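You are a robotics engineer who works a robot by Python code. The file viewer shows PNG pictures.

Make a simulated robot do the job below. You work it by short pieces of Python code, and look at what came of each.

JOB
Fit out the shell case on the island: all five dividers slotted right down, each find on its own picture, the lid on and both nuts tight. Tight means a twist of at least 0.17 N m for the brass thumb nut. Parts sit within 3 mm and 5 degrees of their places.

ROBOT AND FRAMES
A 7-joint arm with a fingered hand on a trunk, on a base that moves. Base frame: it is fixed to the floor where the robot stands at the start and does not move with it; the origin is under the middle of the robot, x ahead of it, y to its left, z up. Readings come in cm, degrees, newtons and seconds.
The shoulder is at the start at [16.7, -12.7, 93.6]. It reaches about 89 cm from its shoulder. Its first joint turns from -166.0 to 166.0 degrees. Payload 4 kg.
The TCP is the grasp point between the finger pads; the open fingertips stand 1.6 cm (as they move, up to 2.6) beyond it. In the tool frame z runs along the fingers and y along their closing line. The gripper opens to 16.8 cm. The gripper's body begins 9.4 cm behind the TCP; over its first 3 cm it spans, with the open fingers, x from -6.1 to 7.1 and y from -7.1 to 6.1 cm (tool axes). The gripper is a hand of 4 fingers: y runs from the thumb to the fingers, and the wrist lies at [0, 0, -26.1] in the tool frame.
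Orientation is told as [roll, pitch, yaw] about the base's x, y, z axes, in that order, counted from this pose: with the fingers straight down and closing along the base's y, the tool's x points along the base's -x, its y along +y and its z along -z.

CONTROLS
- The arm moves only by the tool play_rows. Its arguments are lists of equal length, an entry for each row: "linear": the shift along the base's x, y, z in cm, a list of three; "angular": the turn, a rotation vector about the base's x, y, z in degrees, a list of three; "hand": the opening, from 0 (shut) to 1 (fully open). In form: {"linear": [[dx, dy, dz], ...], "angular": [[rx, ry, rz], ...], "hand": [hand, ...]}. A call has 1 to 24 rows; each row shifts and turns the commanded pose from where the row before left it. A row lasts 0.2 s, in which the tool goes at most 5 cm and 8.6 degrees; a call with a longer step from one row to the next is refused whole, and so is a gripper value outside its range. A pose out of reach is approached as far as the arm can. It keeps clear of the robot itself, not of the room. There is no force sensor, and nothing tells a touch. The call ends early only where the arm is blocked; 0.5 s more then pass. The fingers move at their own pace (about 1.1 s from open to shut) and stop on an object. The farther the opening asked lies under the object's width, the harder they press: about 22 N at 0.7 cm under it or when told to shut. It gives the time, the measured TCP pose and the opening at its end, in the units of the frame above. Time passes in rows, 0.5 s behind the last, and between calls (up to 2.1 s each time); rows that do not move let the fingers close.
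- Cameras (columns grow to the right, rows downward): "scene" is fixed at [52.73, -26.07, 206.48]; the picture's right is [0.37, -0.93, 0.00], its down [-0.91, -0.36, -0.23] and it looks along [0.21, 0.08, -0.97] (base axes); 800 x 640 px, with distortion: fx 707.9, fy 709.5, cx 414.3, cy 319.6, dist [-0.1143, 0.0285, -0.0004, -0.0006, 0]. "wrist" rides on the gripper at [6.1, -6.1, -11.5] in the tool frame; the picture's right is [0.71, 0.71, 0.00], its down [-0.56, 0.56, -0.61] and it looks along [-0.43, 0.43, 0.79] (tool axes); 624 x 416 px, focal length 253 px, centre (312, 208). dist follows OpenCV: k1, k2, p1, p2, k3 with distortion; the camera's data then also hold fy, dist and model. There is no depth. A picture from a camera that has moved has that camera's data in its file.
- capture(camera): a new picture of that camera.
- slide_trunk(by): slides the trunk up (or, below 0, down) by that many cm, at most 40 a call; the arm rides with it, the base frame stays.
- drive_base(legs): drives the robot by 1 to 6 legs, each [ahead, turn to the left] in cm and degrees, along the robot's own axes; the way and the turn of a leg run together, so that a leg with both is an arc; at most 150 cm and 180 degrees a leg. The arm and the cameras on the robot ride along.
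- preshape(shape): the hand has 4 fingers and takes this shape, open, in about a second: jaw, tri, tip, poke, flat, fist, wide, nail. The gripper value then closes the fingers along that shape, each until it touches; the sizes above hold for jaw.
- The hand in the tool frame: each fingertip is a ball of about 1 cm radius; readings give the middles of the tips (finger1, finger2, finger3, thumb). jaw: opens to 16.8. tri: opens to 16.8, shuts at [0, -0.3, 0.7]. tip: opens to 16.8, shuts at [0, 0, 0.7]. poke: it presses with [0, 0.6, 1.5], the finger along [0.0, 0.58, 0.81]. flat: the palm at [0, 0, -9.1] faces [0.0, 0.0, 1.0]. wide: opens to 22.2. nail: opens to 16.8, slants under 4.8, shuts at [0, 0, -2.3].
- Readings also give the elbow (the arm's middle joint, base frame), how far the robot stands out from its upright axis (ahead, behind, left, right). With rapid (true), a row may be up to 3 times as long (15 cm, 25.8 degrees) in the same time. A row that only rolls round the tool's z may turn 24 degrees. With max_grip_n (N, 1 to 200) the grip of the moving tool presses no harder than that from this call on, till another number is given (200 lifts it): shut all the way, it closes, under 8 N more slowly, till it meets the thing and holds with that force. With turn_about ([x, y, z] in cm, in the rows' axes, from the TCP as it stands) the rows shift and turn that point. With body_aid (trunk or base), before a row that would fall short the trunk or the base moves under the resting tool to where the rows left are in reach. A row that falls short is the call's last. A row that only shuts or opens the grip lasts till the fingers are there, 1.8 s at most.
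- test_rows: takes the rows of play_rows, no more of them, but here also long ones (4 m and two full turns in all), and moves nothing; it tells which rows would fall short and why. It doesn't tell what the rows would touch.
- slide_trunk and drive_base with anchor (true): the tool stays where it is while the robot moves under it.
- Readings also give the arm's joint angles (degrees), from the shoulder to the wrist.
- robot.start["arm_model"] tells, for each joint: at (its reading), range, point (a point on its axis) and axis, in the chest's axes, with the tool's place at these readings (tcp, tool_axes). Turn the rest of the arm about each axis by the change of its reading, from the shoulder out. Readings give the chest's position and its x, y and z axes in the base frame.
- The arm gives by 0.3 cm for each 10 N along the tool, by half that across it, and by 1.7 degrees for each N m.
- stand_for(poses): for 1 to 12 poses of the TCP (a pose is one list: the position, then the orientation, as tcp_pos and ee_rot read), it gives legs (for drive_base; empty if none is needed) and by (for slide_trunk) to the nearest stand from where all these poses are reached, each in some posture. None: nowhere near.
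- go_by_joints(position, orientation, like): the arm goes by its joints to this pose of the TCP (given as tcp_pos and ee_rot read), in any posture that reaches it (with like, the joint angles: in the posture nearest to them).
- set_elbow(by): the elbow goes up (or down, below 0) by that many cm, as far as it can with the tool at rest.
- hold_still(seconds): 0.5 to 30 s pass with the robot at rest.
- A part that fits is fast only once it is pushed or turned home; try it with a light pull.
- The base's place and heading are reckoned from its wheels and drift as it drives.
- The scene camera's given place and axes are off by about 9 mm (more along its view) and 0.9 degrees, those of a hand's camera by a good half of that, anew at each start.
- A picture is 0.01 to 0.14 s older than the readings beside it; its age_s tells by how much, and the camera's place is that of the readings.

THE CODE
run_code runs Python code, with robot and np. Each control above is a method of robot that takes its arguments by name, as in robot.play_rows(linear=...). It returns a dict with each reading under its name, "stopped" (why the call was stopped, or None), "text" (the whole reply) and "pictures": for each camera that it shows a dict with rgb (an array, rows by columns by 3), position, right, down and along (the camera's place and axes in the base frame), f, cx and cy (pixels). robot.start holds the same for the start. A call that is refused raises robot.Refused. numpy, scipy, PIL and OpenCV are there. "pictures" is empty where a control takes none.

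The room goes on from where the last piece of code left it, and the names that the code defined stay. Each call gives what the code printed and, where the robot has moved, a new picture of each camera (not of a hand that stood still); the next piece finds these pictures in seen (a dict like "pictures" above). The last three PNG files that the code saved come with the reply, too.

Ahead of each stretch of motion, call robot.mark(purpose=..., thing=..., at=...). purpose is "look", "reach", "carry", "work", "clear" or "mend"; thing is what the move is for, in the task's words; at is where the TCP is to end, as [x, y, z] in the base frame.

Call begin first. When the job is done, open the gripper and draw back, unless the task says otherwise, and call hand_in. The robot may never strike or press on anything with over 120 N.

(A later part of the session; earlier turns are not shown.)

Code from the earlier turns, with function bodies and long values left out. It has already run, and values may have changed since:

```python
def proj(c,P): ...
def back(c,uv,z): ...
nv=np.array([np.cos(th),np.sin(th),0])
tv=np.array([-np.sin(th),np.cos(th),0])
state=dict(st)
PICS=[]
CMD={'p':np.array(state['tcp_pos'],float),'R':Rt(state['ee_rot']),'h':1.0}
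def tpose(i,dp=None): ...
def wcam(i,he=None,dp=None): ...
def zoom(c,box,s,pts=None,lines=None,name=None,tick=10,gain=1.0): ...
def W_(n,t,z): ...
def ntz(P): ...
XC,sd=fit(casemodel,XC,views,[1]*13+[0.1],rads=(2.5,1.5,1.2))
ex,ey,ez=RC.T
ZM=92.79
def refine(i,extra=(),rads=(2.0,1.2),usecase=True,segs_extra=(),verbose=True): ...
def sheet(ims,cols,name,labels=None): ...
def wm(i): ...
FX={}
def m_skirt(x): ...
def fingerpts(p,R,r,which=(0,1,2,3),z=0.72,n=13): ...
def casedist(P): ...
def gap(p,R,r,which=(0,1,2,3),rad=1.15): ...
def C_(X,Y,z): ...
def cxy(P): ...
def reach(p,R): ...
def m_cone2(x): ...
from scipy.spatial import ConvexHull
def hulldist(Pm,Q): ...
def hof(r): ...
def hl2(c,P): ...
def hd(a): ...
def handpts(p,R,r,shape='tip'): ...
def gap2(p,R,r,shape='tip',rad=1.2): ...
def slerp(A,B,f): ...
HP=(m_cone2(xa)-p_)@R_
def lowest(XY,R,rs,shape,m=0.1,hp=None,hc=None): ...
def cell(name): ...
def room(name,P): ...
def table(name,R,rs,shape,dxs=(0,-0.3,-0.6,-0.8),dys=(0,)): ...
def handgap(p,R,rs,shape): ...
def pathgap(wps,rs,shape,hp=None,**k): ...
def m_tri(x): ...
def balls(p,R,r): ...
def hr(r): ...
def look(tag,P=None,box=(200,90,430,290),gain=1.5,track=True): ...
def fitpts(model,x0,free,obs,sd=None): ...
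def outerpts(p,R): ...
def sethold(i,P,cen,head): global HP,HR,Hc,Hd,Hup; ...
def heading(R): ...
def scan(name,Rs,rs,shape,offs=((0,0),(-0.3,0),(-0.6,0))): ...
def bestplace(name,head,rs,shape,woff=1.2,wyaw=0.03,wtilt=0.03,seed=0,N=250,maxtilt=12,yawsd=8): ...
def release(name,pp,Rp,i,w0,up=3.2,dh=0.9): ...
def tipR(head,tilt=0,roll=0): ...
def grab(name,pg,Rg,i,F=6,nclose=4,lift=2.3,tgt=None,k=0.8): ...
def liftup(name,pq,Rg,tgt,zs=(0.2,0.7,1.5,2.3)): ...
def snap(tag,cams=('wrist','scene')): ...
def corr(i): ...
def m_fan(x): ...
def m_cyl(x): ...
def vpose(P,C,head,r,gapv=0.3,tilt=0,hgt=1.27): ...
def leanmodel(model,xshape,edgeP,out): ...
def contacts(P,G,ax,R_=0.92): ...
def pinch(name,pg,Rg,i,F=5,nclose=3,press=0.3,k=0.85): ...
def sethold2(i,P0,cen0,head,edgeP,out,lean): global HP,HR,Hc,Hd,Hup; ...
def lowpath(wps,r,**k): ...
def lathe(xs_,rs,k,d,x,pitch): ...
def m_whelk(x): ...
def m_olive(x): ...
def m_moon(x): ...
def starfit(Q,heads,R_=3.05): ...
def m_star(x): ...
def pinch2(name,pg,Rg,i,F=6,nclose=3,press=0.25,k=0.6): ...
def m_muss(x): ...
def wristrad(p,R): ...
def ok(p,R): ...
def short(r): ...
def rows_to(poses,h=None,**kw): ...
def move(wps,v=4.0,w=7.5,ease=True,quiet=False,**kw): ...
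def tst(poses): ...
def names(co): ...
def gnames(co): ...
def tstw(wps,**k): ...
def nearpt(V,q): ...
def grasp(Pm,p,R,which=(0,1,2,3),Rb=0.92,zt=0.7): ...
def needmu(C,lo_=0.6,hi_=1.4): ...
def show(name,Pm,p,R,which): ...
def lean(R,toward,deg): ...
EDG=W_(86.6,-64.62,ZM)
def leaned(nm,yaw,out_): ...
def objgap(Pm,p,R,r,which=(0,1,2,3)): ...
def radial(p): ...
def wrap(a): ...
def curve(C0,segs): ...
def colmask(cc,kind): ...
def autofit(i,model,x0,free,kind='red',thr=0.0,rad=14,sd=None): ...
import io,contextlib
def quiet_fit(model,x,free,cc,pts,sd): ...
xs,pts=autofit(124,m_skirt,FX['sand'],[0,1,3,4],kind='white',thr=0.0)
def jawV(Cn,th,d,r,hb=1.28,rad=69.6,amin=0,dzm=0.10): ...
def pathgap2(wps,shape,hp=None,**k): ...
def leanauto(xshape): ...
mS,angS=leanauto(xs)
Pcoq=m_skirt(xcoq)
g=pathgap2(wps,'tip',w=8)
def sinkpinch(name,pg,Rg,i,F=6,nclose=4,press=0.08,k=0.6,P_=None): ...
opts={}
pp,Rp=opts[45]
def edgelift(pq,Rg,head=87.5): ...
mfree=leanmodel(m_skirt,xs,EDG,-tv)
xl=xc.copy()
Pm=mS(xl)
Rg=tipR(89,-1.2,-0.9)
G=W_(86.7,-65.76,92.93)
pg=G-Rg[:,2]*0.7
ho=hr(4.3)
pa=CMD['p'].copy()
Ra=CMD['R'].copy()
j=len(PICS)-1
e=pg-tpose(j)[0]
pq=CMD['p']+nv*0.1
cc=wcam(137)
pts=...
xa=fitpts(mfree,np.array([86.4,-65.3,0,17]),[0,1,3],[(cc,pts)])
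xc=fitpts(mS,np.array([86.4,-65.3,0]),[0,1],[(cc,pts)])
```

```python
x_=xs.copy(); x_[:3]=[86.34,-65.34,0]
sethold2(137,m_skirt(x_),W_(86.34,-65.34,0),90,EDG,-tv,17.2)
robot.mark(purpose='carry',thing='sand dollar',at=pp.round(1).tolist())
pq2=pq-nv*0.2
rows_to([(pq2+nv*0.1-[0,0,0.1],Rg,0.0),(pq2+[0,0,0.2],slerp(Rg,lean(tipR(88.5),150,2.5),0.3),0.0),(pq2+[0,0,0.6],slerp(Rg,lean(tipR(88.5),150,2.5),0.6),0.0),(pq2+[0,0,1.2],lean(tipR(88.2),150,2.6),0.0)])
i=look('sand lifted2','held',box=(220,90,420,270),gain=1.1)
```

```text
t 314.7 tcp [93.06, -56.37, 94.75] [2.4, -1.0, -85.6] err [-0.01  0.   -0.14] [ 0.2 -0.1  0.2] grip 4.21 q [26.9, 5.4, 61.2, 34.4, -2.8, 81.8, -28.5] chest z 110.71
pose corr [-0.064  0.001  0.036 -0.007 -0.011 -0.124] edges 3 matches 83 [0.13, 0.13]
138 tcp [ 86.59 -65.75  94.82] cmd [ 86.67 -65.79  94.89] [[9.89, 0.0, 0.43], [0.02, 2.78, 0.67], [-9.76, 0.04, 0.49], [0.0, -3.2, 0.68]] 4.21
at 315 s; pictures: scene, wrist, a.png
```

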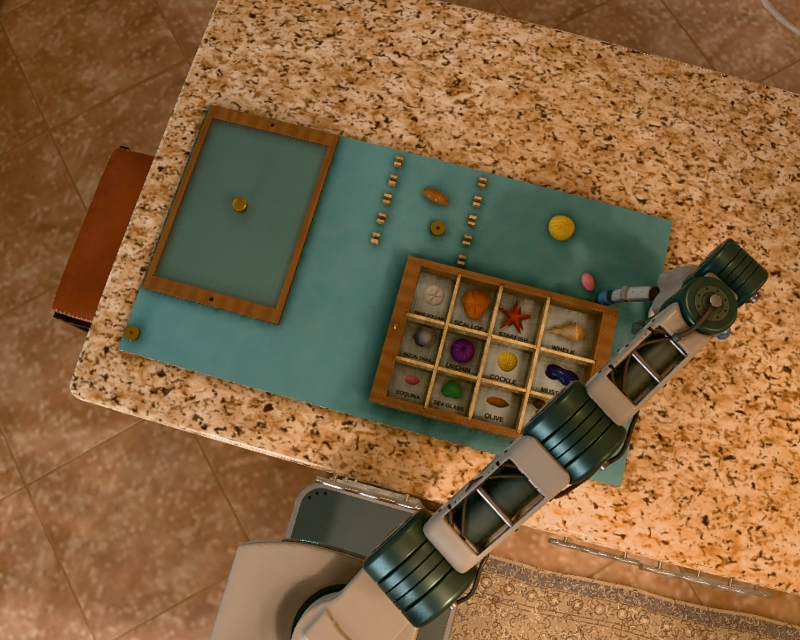

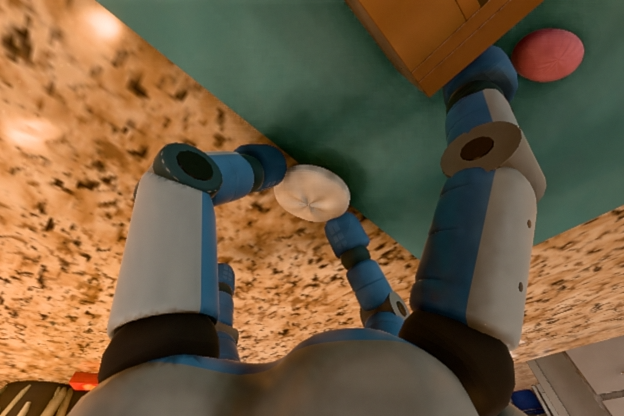

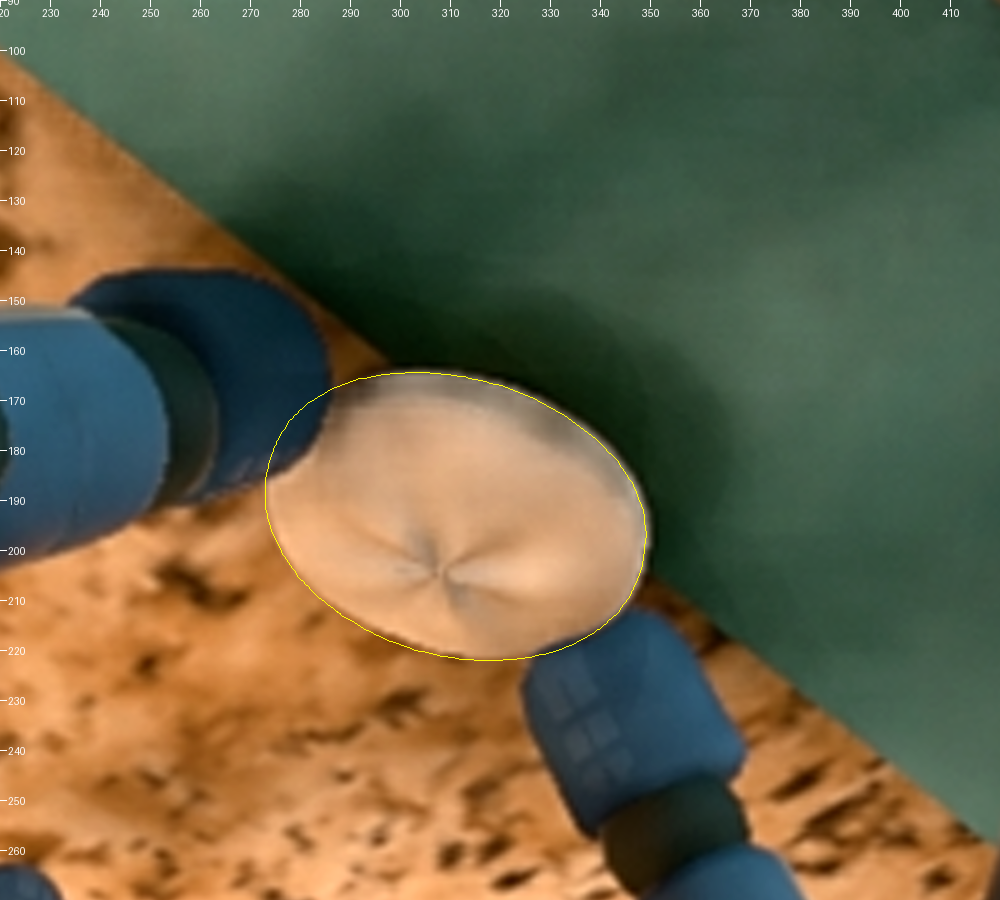

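```python
pp,Rp=bestplace('sand',50,[3.0,3.5],'tip',N=200,wyaw=0.002,yawsd=6)
pa=CMD['p'].copy(); Ra=CMD['R'].copy()
wps=[(pa+[0,0,1.6],lean(tipR(87),150,4.3),None,1.2),(W_(87.3,-63.5,99.6),lean(tipR(83),150,8),None,2.2),(W_(87.5,-52,101),slerp(lean(tipR(83),150,8),Rp,0.35),None,4.0),(W_(85,-36,101.5),slerp(lean(tipR(83),150,8),Rp,0.85),None,4.5),(pp+[0,0,2.6]+nv*0.8-tv*1.2,Rp,None,3.5),(pp+[0,0,1.3],Rp,None,1.5)]
g=pathgap(wps,[3.0],'tip',HP); print(g,tstw(wps)); print(lowpath(wps,3.0)); assert min(g)>0.55
robot.mark(purpose='carry',thing='sand dollar',at=pp.round(1).tolist())
move(wps)
i=look('sand over','held',box=(220,90,420,270),gain=1.1)
```

```text
sand x [ 1.06 -2.63 -2.34 -0.09 -0.05] heading 51 eul [   5.  -18. -125.] tcp [ 7.36 11.74 98.01] drop 3.23 room [2.07 1.11 0.45 0.87] cost 3.36
[0.7, 0.9, 1.8, 2.9, 1.4, 1.7, 2.2, 2.4, 2.5, 2.7, 3.0, 2.6, 1.1, 0.4, 0.3] (15, 'every row is in reach')
[[87.1, -56.1, 0.7], [87.3, -56.1, 1.7], [88.0, -54.9, 3.2], [88.7, -53.4, 4.6], [89.4, -49.8, 4.7], [90.0, -46.3, 4.9], [90.6, -42.9, 5.1], [90.6, -39.1, 4.9], [90.6, -35.3, 4.7], [90.5, -31.6, 4.5], [90.2, -28.2, 4.2], [88.7, -25.7, 3.6], [87.2, -23.3, 3.1], [86.5, -22.2, 2.2], [86.2, -21.8, 1.7]]
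Traceback (most recent call last):
  File "code237", line 4, in <module>
    g=pathgap(wps,[3.0],'tip',HP); print(g,tstw(wps)); print(lowpath(wps,3.0)); assert min(g)>0.55
                                                                                       ^^^^^^^^^^^
AssertionError
at 315 s; pictures: scene, wrist
```

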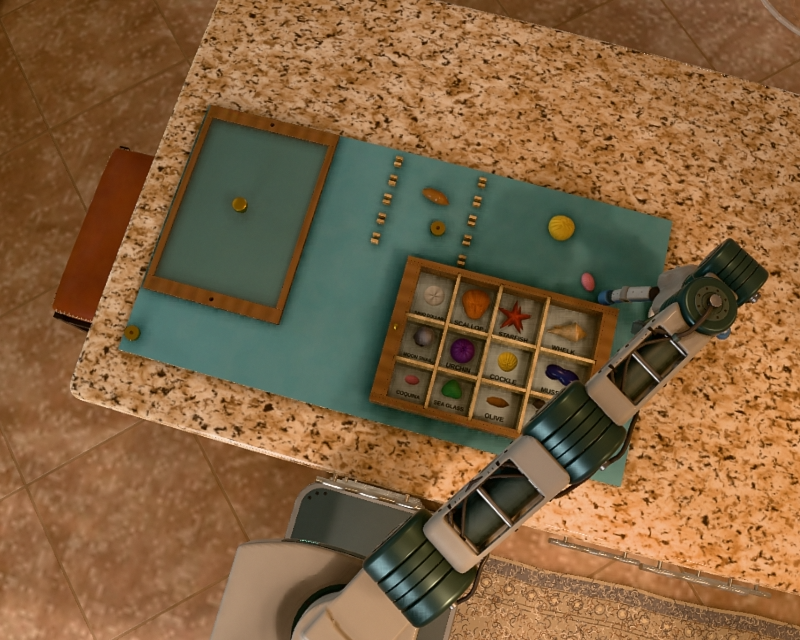

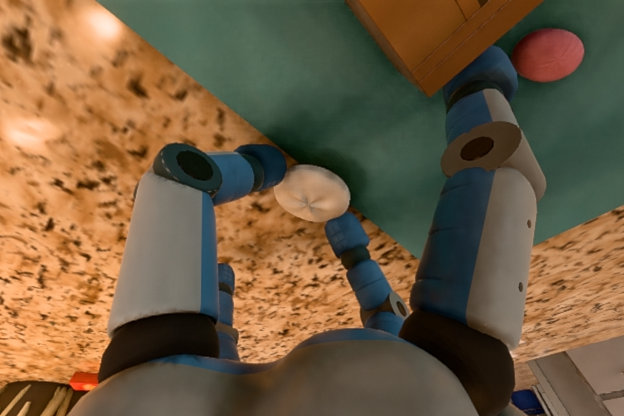

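```python
pp,Rp=bestplace('sand',68,[3.0,3.5],'tip',N=200,wyaw=0.1,yawsd=2)
Rm=lean(tipR(83),150,8)
wps=[(pa+[0,0,1.6],lean(tipR(87),150,4.3),None,1.2),(W_(87.3,-63.5,99.6),Rm,None,2.2),(W_(87.5,-52,101),slerp(Rm,Rp,0.35),None,4.0),(W_(85,-36,101.8),slerp(Rm,Rp,0.85),None,4.5),(pp+[0,0,3.0]+nv*0.9-tv*0.6,Rp,None,3.5),(pp+[0,0,1.3],Rp,None,1.5)]
g=pathgap(wps,[3.0],'tip',HP); print(g,tstw(wps)); assert min(g)>0.55
robot.mark(purpose='carry',thing='sand dollar',at=pp.round(1).tolist())
move(wps)
i=look('sand over','held',box=(220,90,420,270),gain=1.1)
```

```text
sand x [-0.65 -4.93 -9.68  0.09 -0.03] heading 67 eul [  12.  -18. -111.] tcp [ 7.4  11.84 97.85] drop 3.07 room [2.25 0.96 0.48 0.86] cost 3.42
[0.7, 1.0, 1.8, 2.9, 1.4, 1.7, 2.1, 2.2, 2.4, 2.7, 2.7, 1.2, 0.6, 0.9, 1.1] (15, 'every row is in reach')
t 318.1 tcp [82.8, -20.08, 98.92] [12.8, -18.1, -111.0] err [-0.03 -0.14 -0.23] [ 0.  -0.4  0.3] grip 4.19 q [-13.9, -3.5, 19.5, 101.8, 40.2, 54.9, 7.6] chest z 110.49
pose corr [-0.044  0.144 -0.021  0.027  0.035 -0.045] edges 297 matches 7 [0.52, 0.86]
139 tcp [ 80.21 -28.46  98.9 ] cmd [ 80.29 -28.49  99.15] [[9.76, 0.04, 0.42], [0.02, 2.78, 0.67], [-9.76, 0.04, 0.49], [0.0, -3.2, 0.68]] 4.19
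at 318 s; pictures: scene, wrist, a.png
```

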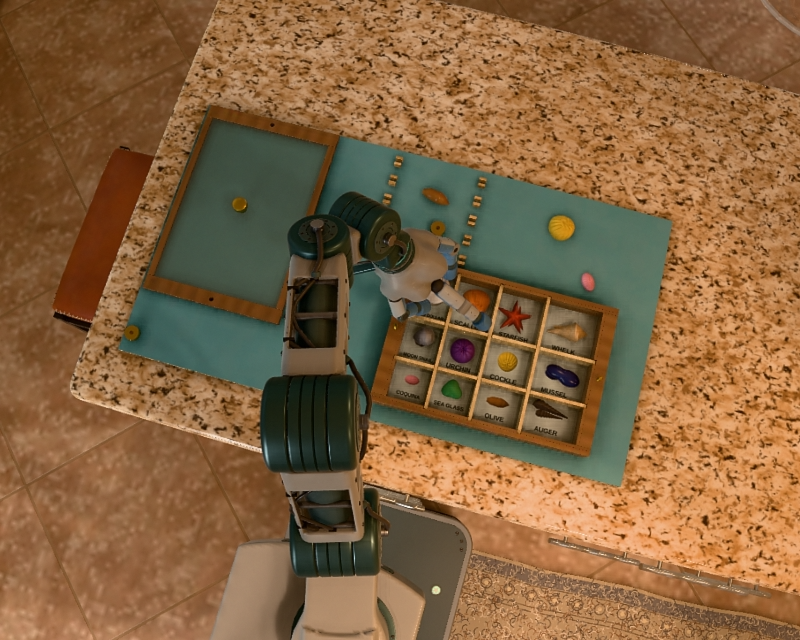

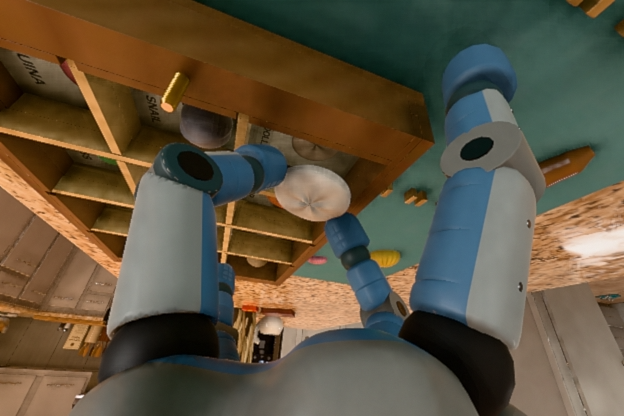

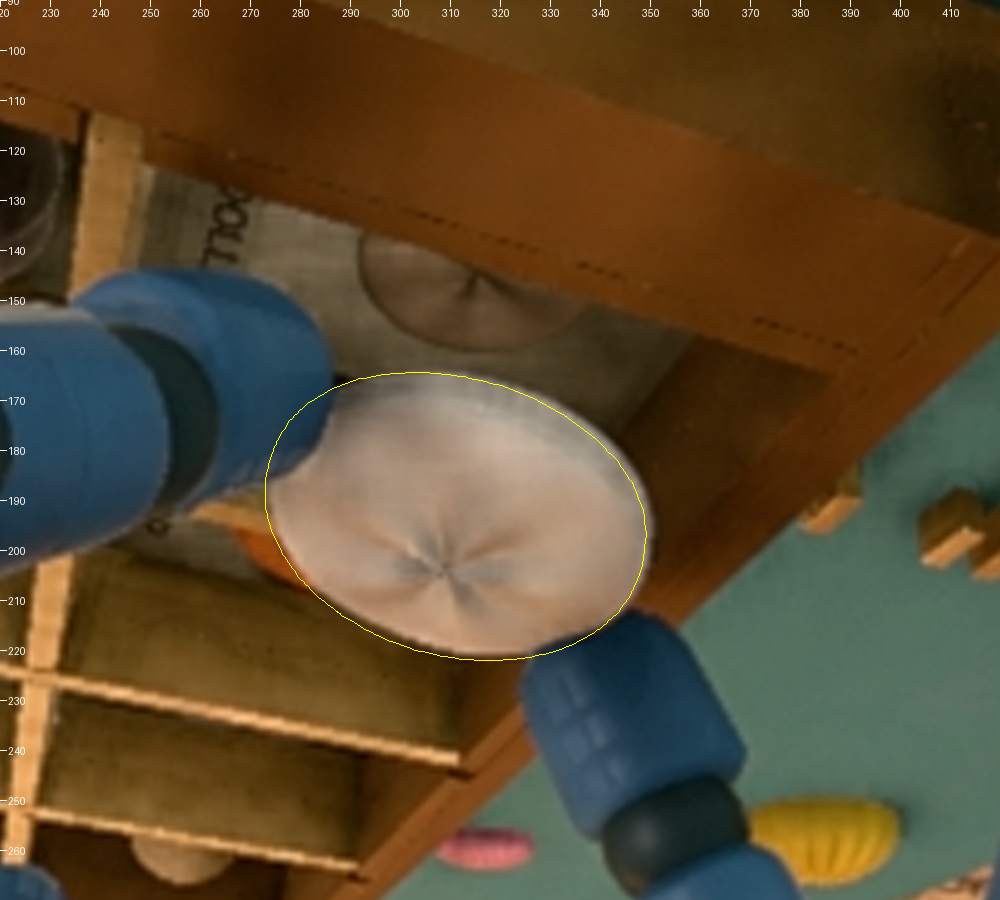

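```python
release('sand dollar',pp,Rp,139,4.2,dh=1.1)
i=look('sand down',None,box=(220,70,420,250),gain=1.5)
```

```text
t 318.9 tcp [82.73, -19.92, 97.91] [12.6, -18.0, -110.9] err [-0.17  0.04 -0.13] [ 0.2 -0.3  0.3] grip 4.19 q [-13.8, -3.3, 20.5, 102.6, 38.4, 53.4, 9.5] chest z 110.49
t 320.4 tcp [82.67, -19.99, 101.25] [12.7, -17.9, -110.9] err [-0.23 -0.03  0.01] [ 0.3 -0.4  0.3] grip 5.25 q [-14.0, -4.0, 18.5, 98.5, 44.5, 58.3, 2.9] chest z 110.49
pose corr [ 0.052  0.171 -0.08   0.002 -0.017 -0.006] edges 379 matches 7 [0.47, 0.28]
140 tcp [ 80.24 -28.36 101.18] cmd [ 80.35 -28.51 101.24] [[12.25, 0.07, -1.17], [0.0, 3.5, 0.66], [-12.17, 0.05, -1.13], [-0.01, -3.59, 0.69]] 5.25
at 320 s; pictures: scene, wrist, a.png
```

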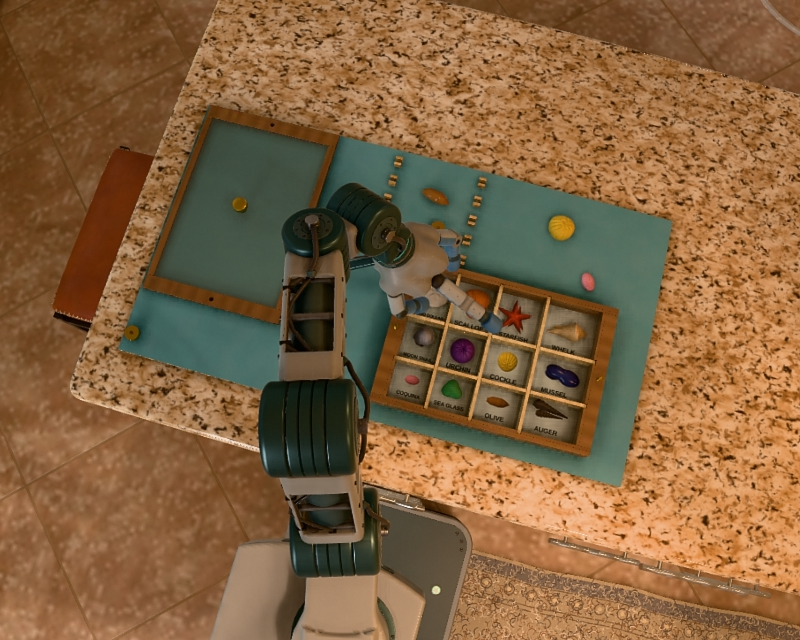

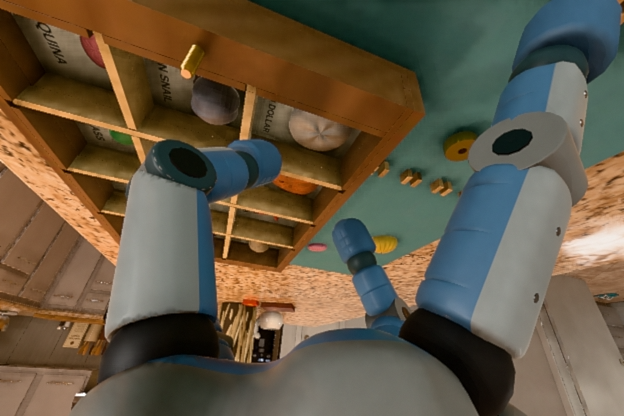

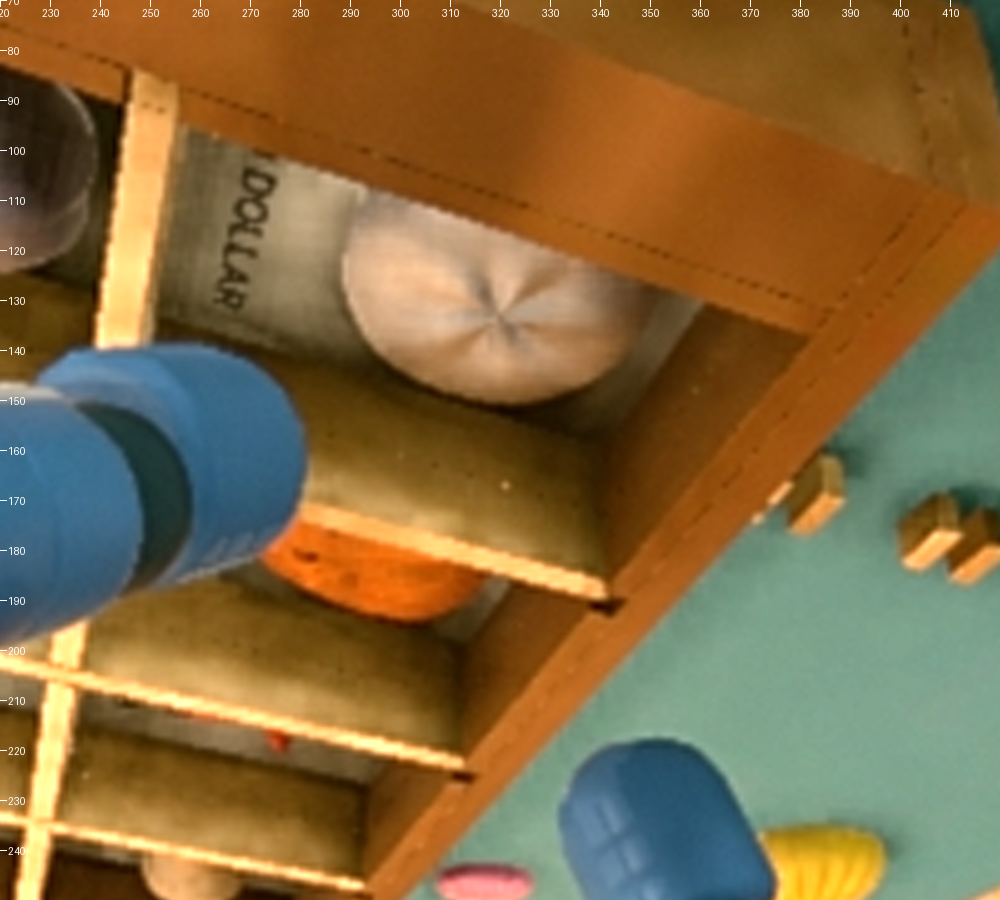

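```python
obs=[]
for k in (119,120,121,123):
    with contextlib.redirect_stdout(io.StringIO()): x_,pts=autofit(k,m_olive,FX['olive'],[0,1,2],rad=7)
    obs.append((wcam(k),pts)); print(k,x_[:3].round(2),len(pts))
with contextlib.redirect_stdout(io.StringIO()): xo=fitpts(m_olive,FX['olive'],[0,1,2,3,4,5,7,8,9,10,11],obs,sd=[1,1,10,.2,.1,.2,.1,.1,.1,.1,.1])
print(xo.round(2)); Pol=m_olive(xo); print(Pol[:,2].max()-ZM)
ims=[]
for k in (119,120,121,123):
    cc=wcam(k); m_=proj(cc,Pol).mean(0); ims.append(zoom(cc,(m_[0]-36,m_[1]-30,m_[0]+36,m_[1]+30),6,lines=[(hl2(cc,Pol),'yellow')],gain=1.5,tick=20))
sheet(ims,2,'a.png')
hdg=xo[2]+180
for dx in (-0.3,0,0.3):
    Rj=tipR(hdg); show('olive',Pol,W_(xo[0],xo[1],ZM+1.15+0.7)+hd(hdg)*dx,Rj,(1,3))
```

```text
119 [  97.29  -24.39 -100.75] 38
120 [  97.28  -24.38 -101.72] 45
121 [  97.28  -24.39 -101.79] 45
123 [  97.28  -24.45 -102.9 ] 45
[  97.31  -24.37 -104.15    2.64    1.08    1.41    0.03    0.3     0.56    0.88    0.81    0.41]
1.555674999074867
olive mu 0.49 r [1.74, 1.74] elev [23, 23] balls [[98.93, -25.09, 93.94], [95.55, -24.24, 93.94]] rad 71.7
olive mu 0.42 r [1.78, 1.78] elev [22, 22] balls [[99.04, -24.81, 93.94], [95.58, -23.94, 93.94]] rad 71.8
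olive mu 0.46 r [1.76, 1.76] elev [23, 23] balls [[99.09, -24.51, 93.94], [95.68, -23.65, 93.94]] rad 71.9
at 320 s; pictures: a.png
```

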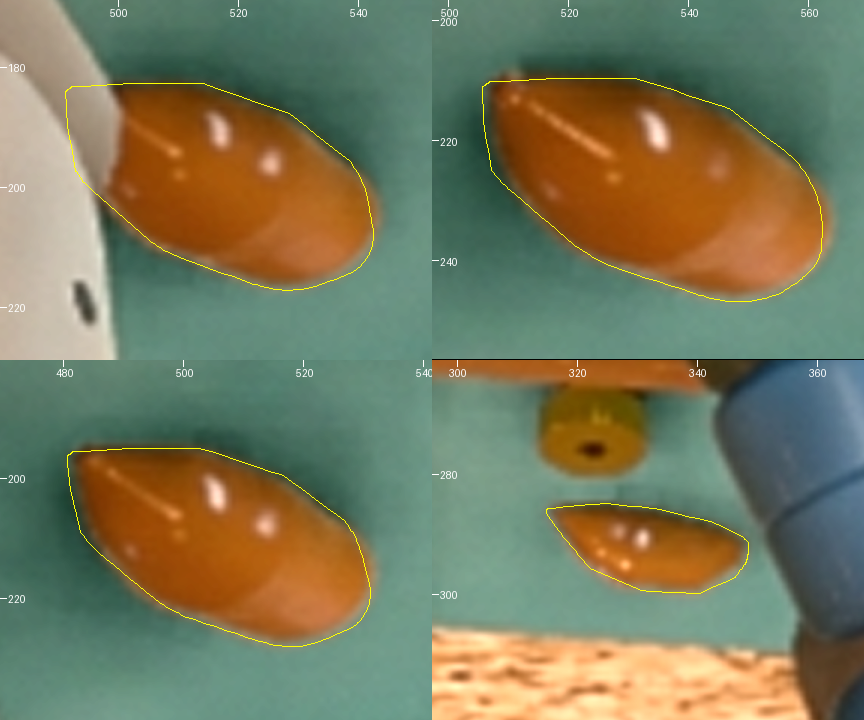

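```python
hdg=76.5; Rg=tipR(hdg,0,0); pg=W_(xo[0],xo[1],ZM+1.92)-hd(hdg-90)*1.1+hd(hdg)*0.05
print(wristrad(pg,Rg),[ntz(pg+Rg@np.array([s*10,0,0.4])) for s in (1,-1)])
ho=hr(3.5)
wps=[(CMD['p']+nv*3+[0,0,0.6],slerp(CMD['R'],Rg,0.25),None),(W_(92,-25.5,100.2),lean(tipR(hdg),184,5),ho),(pg+[0,0,2.2]-nv*0.3,lean(tipR(hdg),184,2.0),ho,2.5)]
g=pathgap2(wps,'tip'); print(g,tstw(wps),tstw(wps+[(pg,Rg,None,1.0),(pg-[0,0,0.45],Rg,None,0.3)])); assert min(g)>0.5
robot.mark(purpose='reach',thing='olive shell',at=pg.round(1).tolist())
move(wps,max_grip_n=15)
i=look('olive pre',Pol,box=(220,90,420,270),gain=1.4)
```

```text
(np.float64(70.76895973665998), np.float64(120.78)) [array([ 98.59, -14.34,  94.31]), array([ 93.92, -33.79,  94.31])]
[1.6, 2.8, 2.0, 2.2, 3.6, 4.4, 5.1] (7, 'every row is in reach') (11, 'every row is in reach')
t 322.4 tcp [97.71, -13.77, 96.87] [2.1, 0.8, -97.5] err [-0.23  0.13 -0.04] [ 0.2 -0.2 -0. ] grip 5.25 q [-4.9, 0.6, 56.3, 39.4, -0.4, 82.2, 17.5] chest z 110.49
pose corr [ 0.036 -0.04  -0.112 -0.098 -0.034  0.068] edges 143 matches 27 [0.52, 0.2]
141 tcp [ 95.74 -23.98  96.72] cmd [ 95.95 -24.07  96.91] [[12.43, -0.01, -1.28], [0.0, 3.5, 0.66], [-12.39, 0.0, -1.23], [-0.01, -3.59, 0.69]] 5.25
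at 322 s; pictures: scene, wrist, a.png
```

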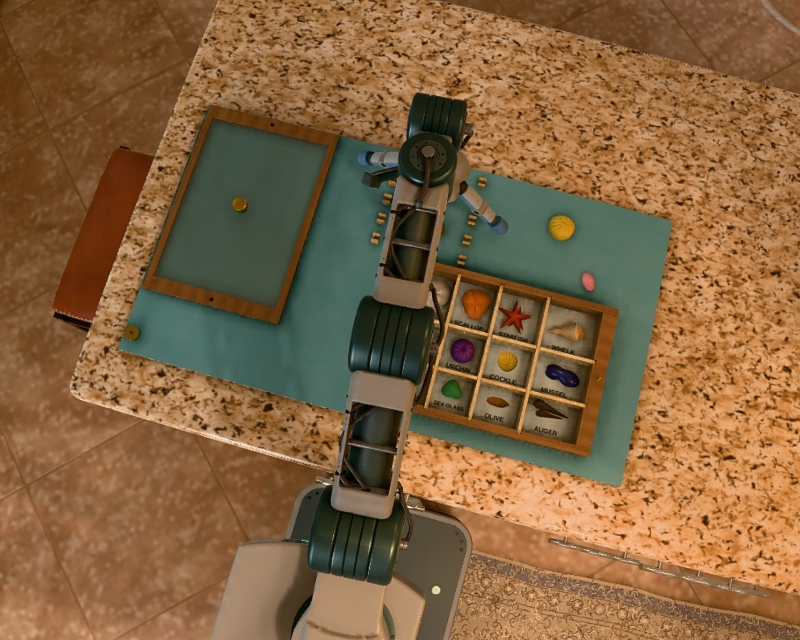

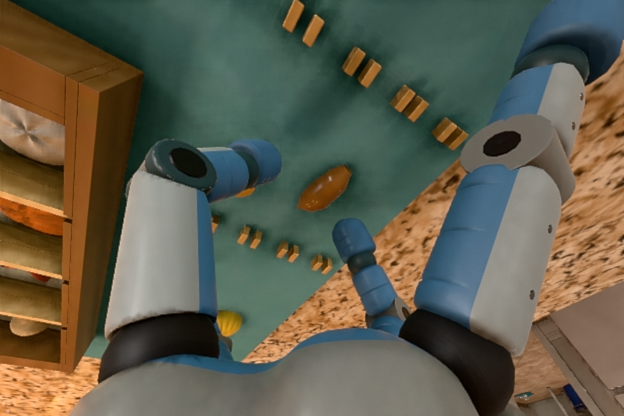

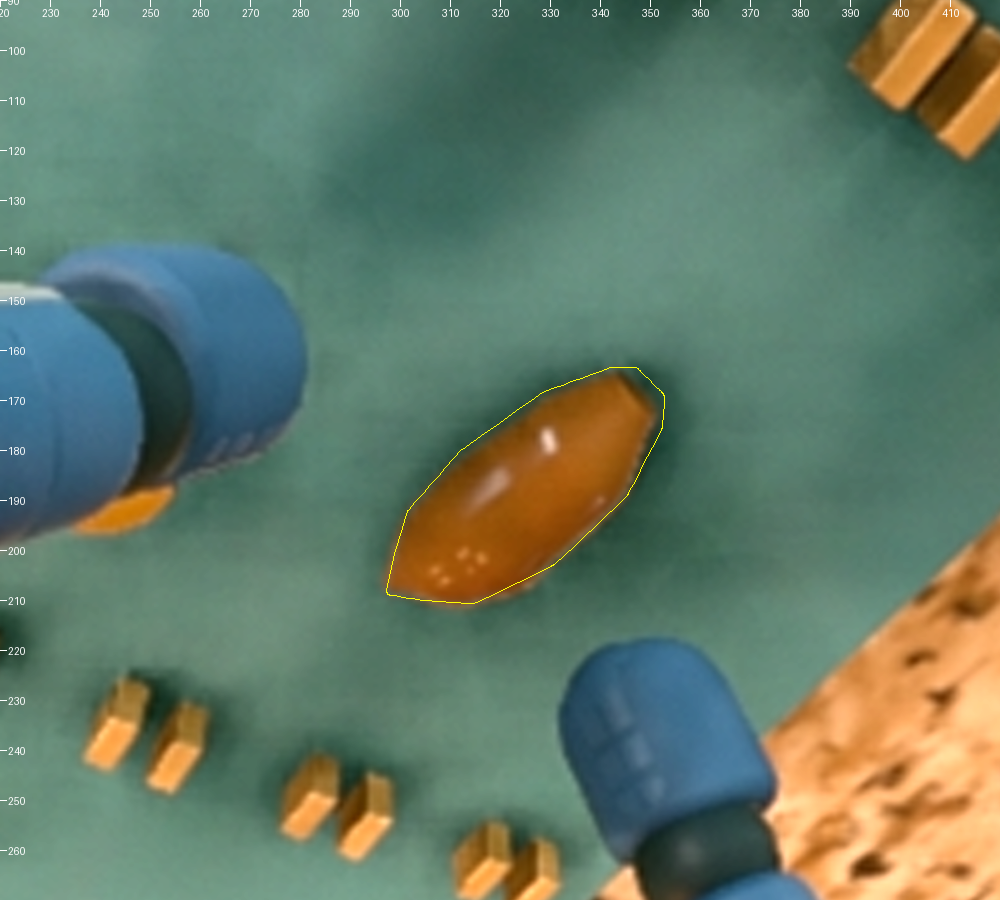

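```python
pq=pg+corr(141)*np.array([0.6,0.6,0.4]); Ra=CMD['R'].copy(); pa=CMD['p'].copy()
rows_to([(pa+(pq-pa)*f,slerp(Ra,Rg,f)) for f in (0.45,0.85,1.0)])
snap('at olive'); j=len(PICS)-1; refine(j,verbose=False); e=pg-tpose(j)[0]; print(j,'off by',ntz(-e),PICS[j]['state']['fingertips'])
e=np.clip(e,-0.15,0.15); e[abs(e)<0.05]=0; e[:2]=tv[:2]*(e@tv); pq=pq+e
rows_to([(pq,Rg,0.0)]*6,max_grip_n=6); print(state['fingertips'])
i=look('olive closed',Pol,box=(220,90,420,270),gain=1.4)
```

```text
t 323.3 tcp [98.34, -13.86, 94.65] [0.1, 0.1, -97.5] err [-0.04  0.05 -0.14] [ 0.1 -0.1 -0. ] grip 5.26 q [-4.6, 0.6, 65.8, 25.8, -3.4, 88.3, 20.2] chest z 110.5
142 off by [ 0.03  0.09 -0.1 ] [[12.43, -0.01, -1.28], [0.0, 3.5, 0.66], [-12.39, 0.0, -1.23], [-0.01, -3.59, 0.69]]
t 325.0 tcp [98.2, -13.91, 94.81] [0.1, 0.1, -97.5] err [-0.19  0.09 -0.08] [ 0.1 -0.1 -0. ] grip 1.01 q [-4.4, 0.7, 66.2, 24.8, -3.5, 88.8, 20.1] chest z 110.5
[[12.43, -0.01, -1.28], [-0.01, 1.76, 0.84], [-12.39, 0.0, -1.23], [-0.02, -1.58, 0.7]]
pose corr [ 0.057 -0.028 -0.054 -0.033 -0.099  0.002] edges 138 matches 17 [0.43, 0.18]
143 tcp [ 96.31 -24.17  94.74] cmd [ 96.38 -24.21  94.89] [[12.43, -0.01, -1.28], [-0.01, 1.76, 0.84], [-12.39, 0.0, -1.23], [-0.02, -1.58, 0.7]] 1.01
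at 325 s; pictures: scene, wrist, a.png
```

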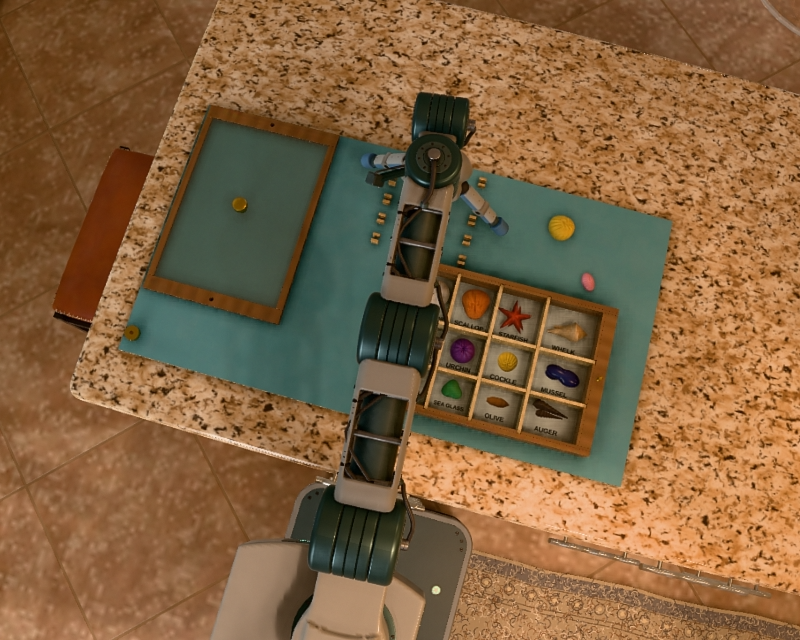

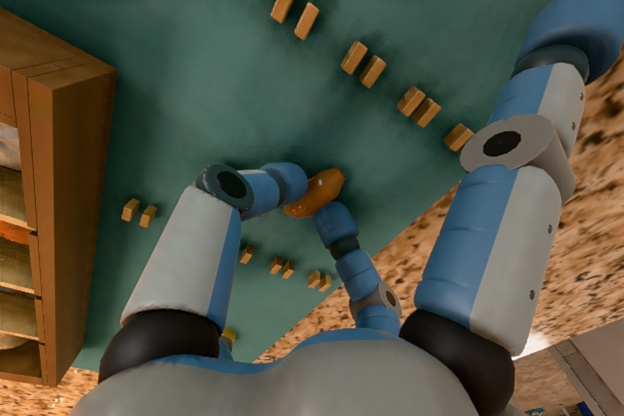

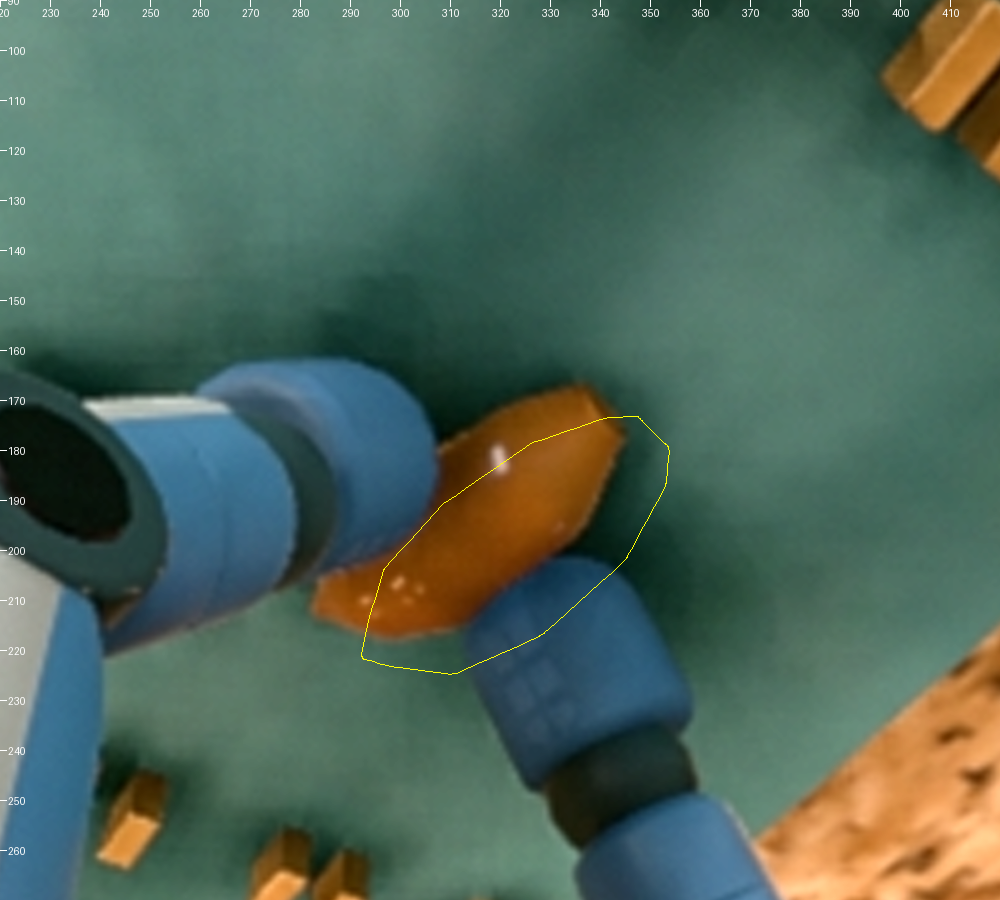

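```python
rows_to([(pq-[0,0,z],Rg,0.0) for z in (0.2,0.4,0.55,0.55)]); print(state['fingertips'])
snap('olive pressed'); j=len(PICS)-1; refine(j,verbose=False); print(ntz(tpose(j)[0]))
x_=xo.copy(); x_[:2]=[96.33,-24.2]
xo2,pts=autofit(j,m_olive,x_,[0,1,2],rad=7); sethold(j,m_olive(xo2),W_(xo2[0],xo2[1],0),xo2[2])
pp,Rp=bestplace('olive',-90,[1.7,2.15],'tip',N=200)
robot.mark(purpose='carry',thing='olive shell',at=pp.round(1).tolist())
rows_to([(pq+[0,0,z]-nv*dn,lean(Rg,184,a),0.0) for z,dn,a in ((-0.35,0,0),(-0.05,0.03,0),(0.4,0.15,0.2),(1.1,0.4,0.5))])
i=look('olive lifted','held',box=(220,90,420,270),gain=1.4)
```

```text
t 326.2 tcp [98.37, -13.91, 94.63] [0.3, 0.1, -97.4] err [-0.02  0.09  0.29] [ 0.1 -0.3  0.1] grip 1.56 q [-4.5, 0.6, 65.0, 27.6, -2.3, 87.1, 19.1] chest z 110.48
[[10.46, -0.07, 0.18], [-0.03, 1.7, 0.59], [-10.35, -0.02, 0.27], [-0.07, -1.52, 0.63]]
[ 96.37 -24.22  94.61]
[  96.56  -24.35 -106.26] [ 1.2  1.2  0.9  0.1 -0.3  0.2 -0.  -1.  -1.5  0.1  0.6  0.1 -0.2 -0.4  0.5  0.9  0.3 -1.2 -0.4 -0.7  0.2  0.5  0.   0.  -0. ]
olive x [-1.49 -0.07 -4.93 -0.09  0.01] heading -91 eul [  5.  -0. -82.] tcp [-7.38 -2.09 98.09] drop 2.74 room [2.68 1.18 1.05 0.97] cost 2.91
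t 327.6 tcp [97.93, -14.12, 95.81] [0.4, 0.2, -97.5] err [-0.06 -0.08 -0.18] [ 0.1  0.1 -0. ] grip 1.55 q [-4.5, 0.7, 61.0, 32.3, -2.7, 86.0, 19.3] chest z 110.4
pose corr [-0.064  0.05  -0.034  0.002 -0.069 -0.013] edges 148 matches 23 [0.39, 0.19]
145 tcp [ 95.9  -24.18  95.78] cmd [ 95.98 -24.21  95.99] [[9.78, -0.02, 0.48], [-0.03, 1.7, 0.59], [-9.68, -0.01, 0.5], [-0.07, -1.52, 0.63]] 1.55
at 328 s; pictures: scene, wrist, a.png
```

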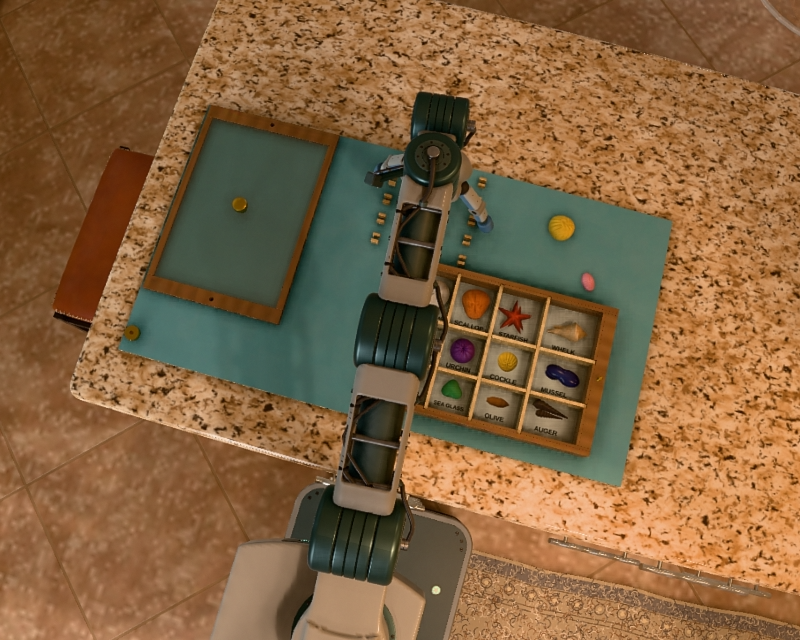

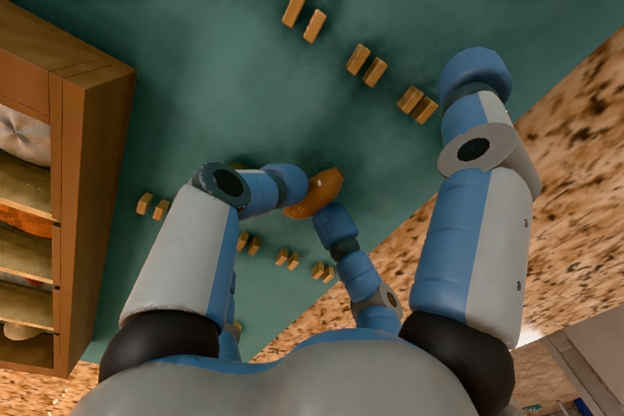

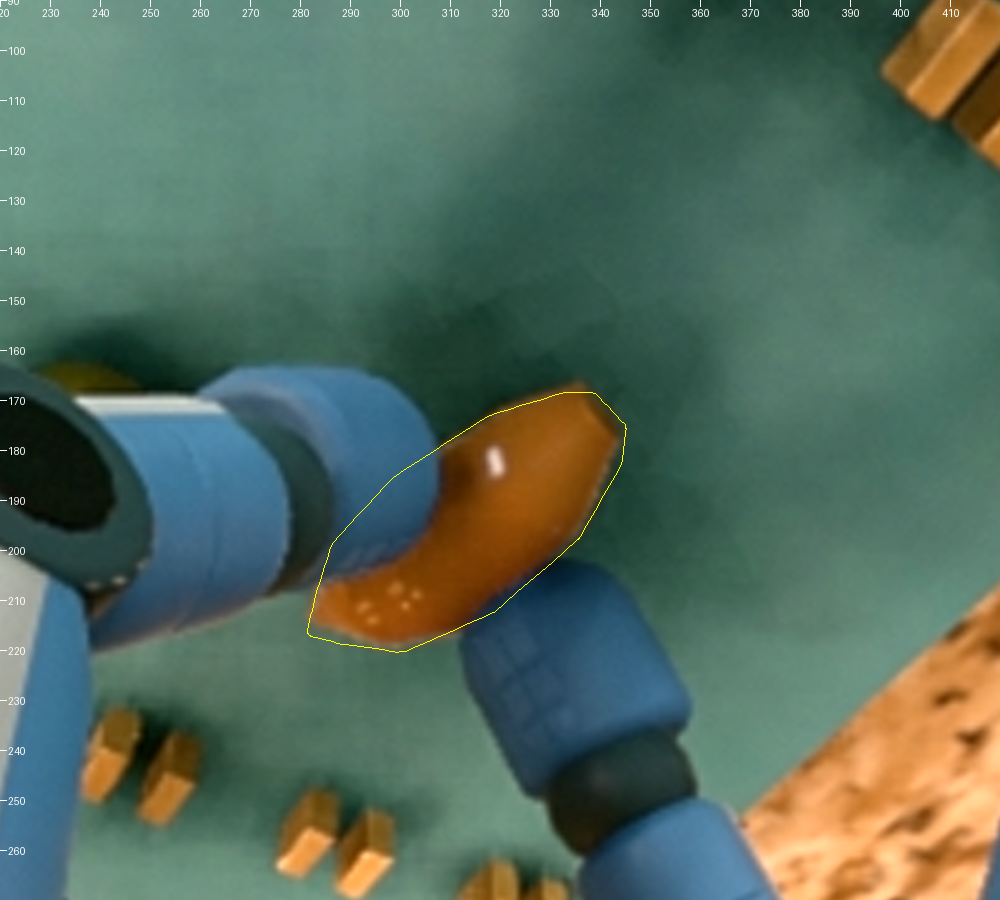

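```python
x_=xo2.copy(); x_[:2]=[96.42,-24.3]; sethold(144,m_olive(x_),W_(x_[0],x_[1],0),x_[2])
for sd_,(wy,ys) in enumerate([(0.03,8),(0.005,15),(0.002,25)]):
    opts[sd_]=bestplace('olive',-90,[1.62,2.1],'tip',N=300,seed=sd_,wyaw=wy,yawsd=ys,wtilt=0.015,maxtilt=14)
p_,R_=opts[0]
for nm,Q in (('pinch',fingerpts(p_,R_,2.1,(1,3),n=25)),('outer',outerpts(p_,R_))):
    d=casedist(Q); print(nm,d.min().round(2),cxy(Q[d.argmin()]))
print(XC.round(2))
```

```text
olive x [ 1.34  2.01 -9.75 -0.02 -0.03] heading -89 eul [ 10.   1. -79.] tcp [-7.31 -2.21 97.93] drop 2.58 room [2.74 1.12 1.01 1.02] cost 2.74
olive x [-0.81  2.11 -9.9  -0.01 -0.  ] heading -91 eul [ 10.   2. -82.] tcp [-7.3  -2.18 97.93] drop 2.58 room [2.75 1.11 1.04 0.99] cost 2.73
olive x [51.76 -1.89 -7.96 -0.27  0.01] heading -38 eul [  3.  -8. -29.] tcp [-7.53 -2.13 96.14] drop 0.79 room [1.33 0.36 2.02 1.71] cost 1.76
pinch 1.23 [-5.12 -2.04 97.59]
outer 1.5 [-8.03  8.16 97.88]
[ 72.94 -40.36   0.26  96.67  15.01  10.76  17.43  11.97   8.71   1.7   -6.11   2.6   -4.5    0.57]
at 328 s; pictures: none, as the robot has not moved
```

```python
pp,Rp=bestplace('olive',-90,[1.62,2.1],'tip',N=250,wtilt=0.04)
wps=[(W_(94,-24.8,99.2),lean(tipR(78),184,2),None,2.2),(W_(88,-28,101.5),slerp(Rg,Rp,0.4),None,3.8),(pp+[0,0,3.4]+nv*2.0+tv*1.2,Rp,None,4.5),(pp+[0,0,1.4],Rp,None,1.8)]
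g=pathgap(wps,[1.7],'tip',HP); print(g,tstw(wps)); assert min(g)>0.6
robot.mark(purpose='carry',thing='olive shell',at=pp.round(1).tolist())
move(wps)
i=look('olive over','held',box=(220,90,420,270),gain=1.4)
```

```text
olive x [0. 0. 0. 0. 0.] heading -90 eul [  0.   0. -81.] tcp [-6.99 -2.12 98.35] drop 2.97 room [2.77 1.08 1.04 0.99] cost 2.97
[6.0, 6.0, 4.6, 3.3, 3.0, 3.1, 3.1, 2.7, 3.4, 3.2, 2.0, 1.5] (12, 'every row is in reach')
t 330.4 tcp [69.83, -35.29, 99.44] [0.4, 0.2, -80.9] err [-0.22  0.09 -0.31] [ 0.2 -0.2  0. ] grip 1.54 q [15.7, 5.0, -9.7, 129.9, -0.9, 59.3, -23.7] chest z 110.4
pose corr [-0.025  0.001  0.094 -0.031 -0.054 -0.068] edges 234 matches 113 [0.4, 0.12]
146 tcp [ 65.79 -42.45  99.53] cmd [ 65.96 -42.51  99.75] [[9.78, -0.02, 0.48], [-0.03, 1.7, 0.59], [-9.68, -0.01, 0.5], [-0.07, -1.52, 0.63]] 1.54
at 330 s; pictures: scene, wrist, a.png
```

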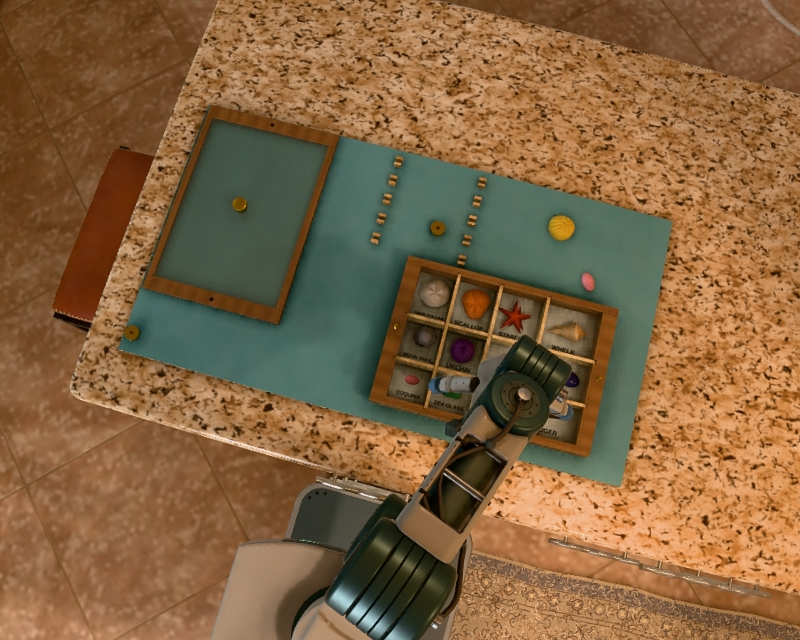

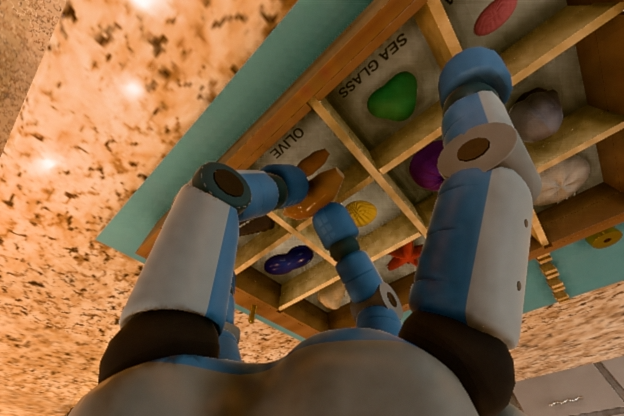

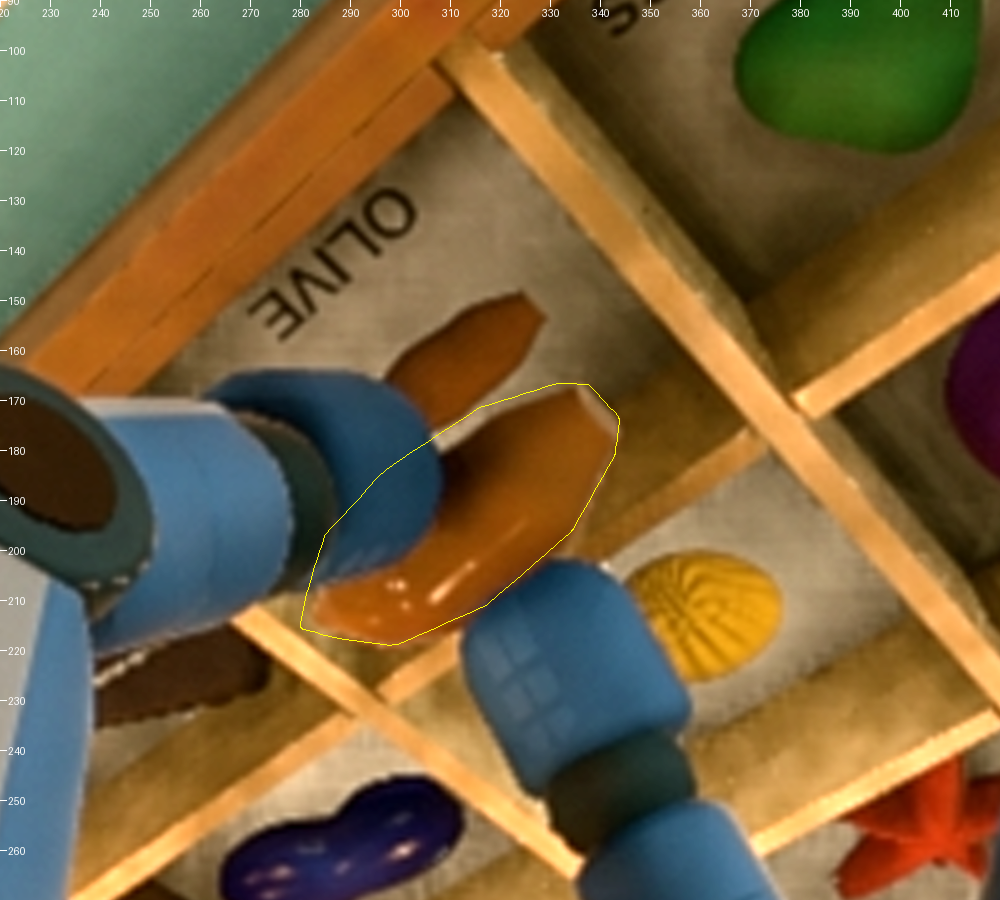

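```python
pp2=pp-ex*0.15-[0,0,0.15]; print(handgap(pp2,Rp,[1.62,2.1],'tip'))
release('olive shell',pp2,Rp,146,1.55,dh=0.85)
i=look('olive down',None,box=(220,70,420,250),gain=1.5)
```

```text
-0.03824731664013492
t 331.4 tcp [69.92, -35.41, 98.19] [0.3, 0.2, -80.9] err [-0.12  0.01 -0.19] [ 0.1 -0.1  0. ] grip 1.54 q [15.7, 4.9, -8.0, 131.3, -0.7, 56.4, -23.8] chest z 110.4
t 332.8 tcp [69.86, -35.24, 101.44] [0.4, 0.2, -80.9] err [-0.18  0.18 -0.14] [ 0.2 -0.2  0. ] grip 2.53 q [15.6, 4.9, -11.2, 127.4, -0.9, 63.5, -23.5] chest z 110.4
pose corr [ 0.002  0.013  0.035 -0.02  -0.07  -0.019] edges 230 matches 134 [0.42, 0.12]
147 tcp [ 65.82 -42.37 101.45] cmd [ 65.95 -42.55 101.58] [[12.16, -0.01, -1.05], [0.01, 2.08, 0.6], [-12.2, 0.0, -1.11], [-0.01, -2.13, 0.61]] 2.53
at 333 s; pictures: scene, wrist, a.png
```

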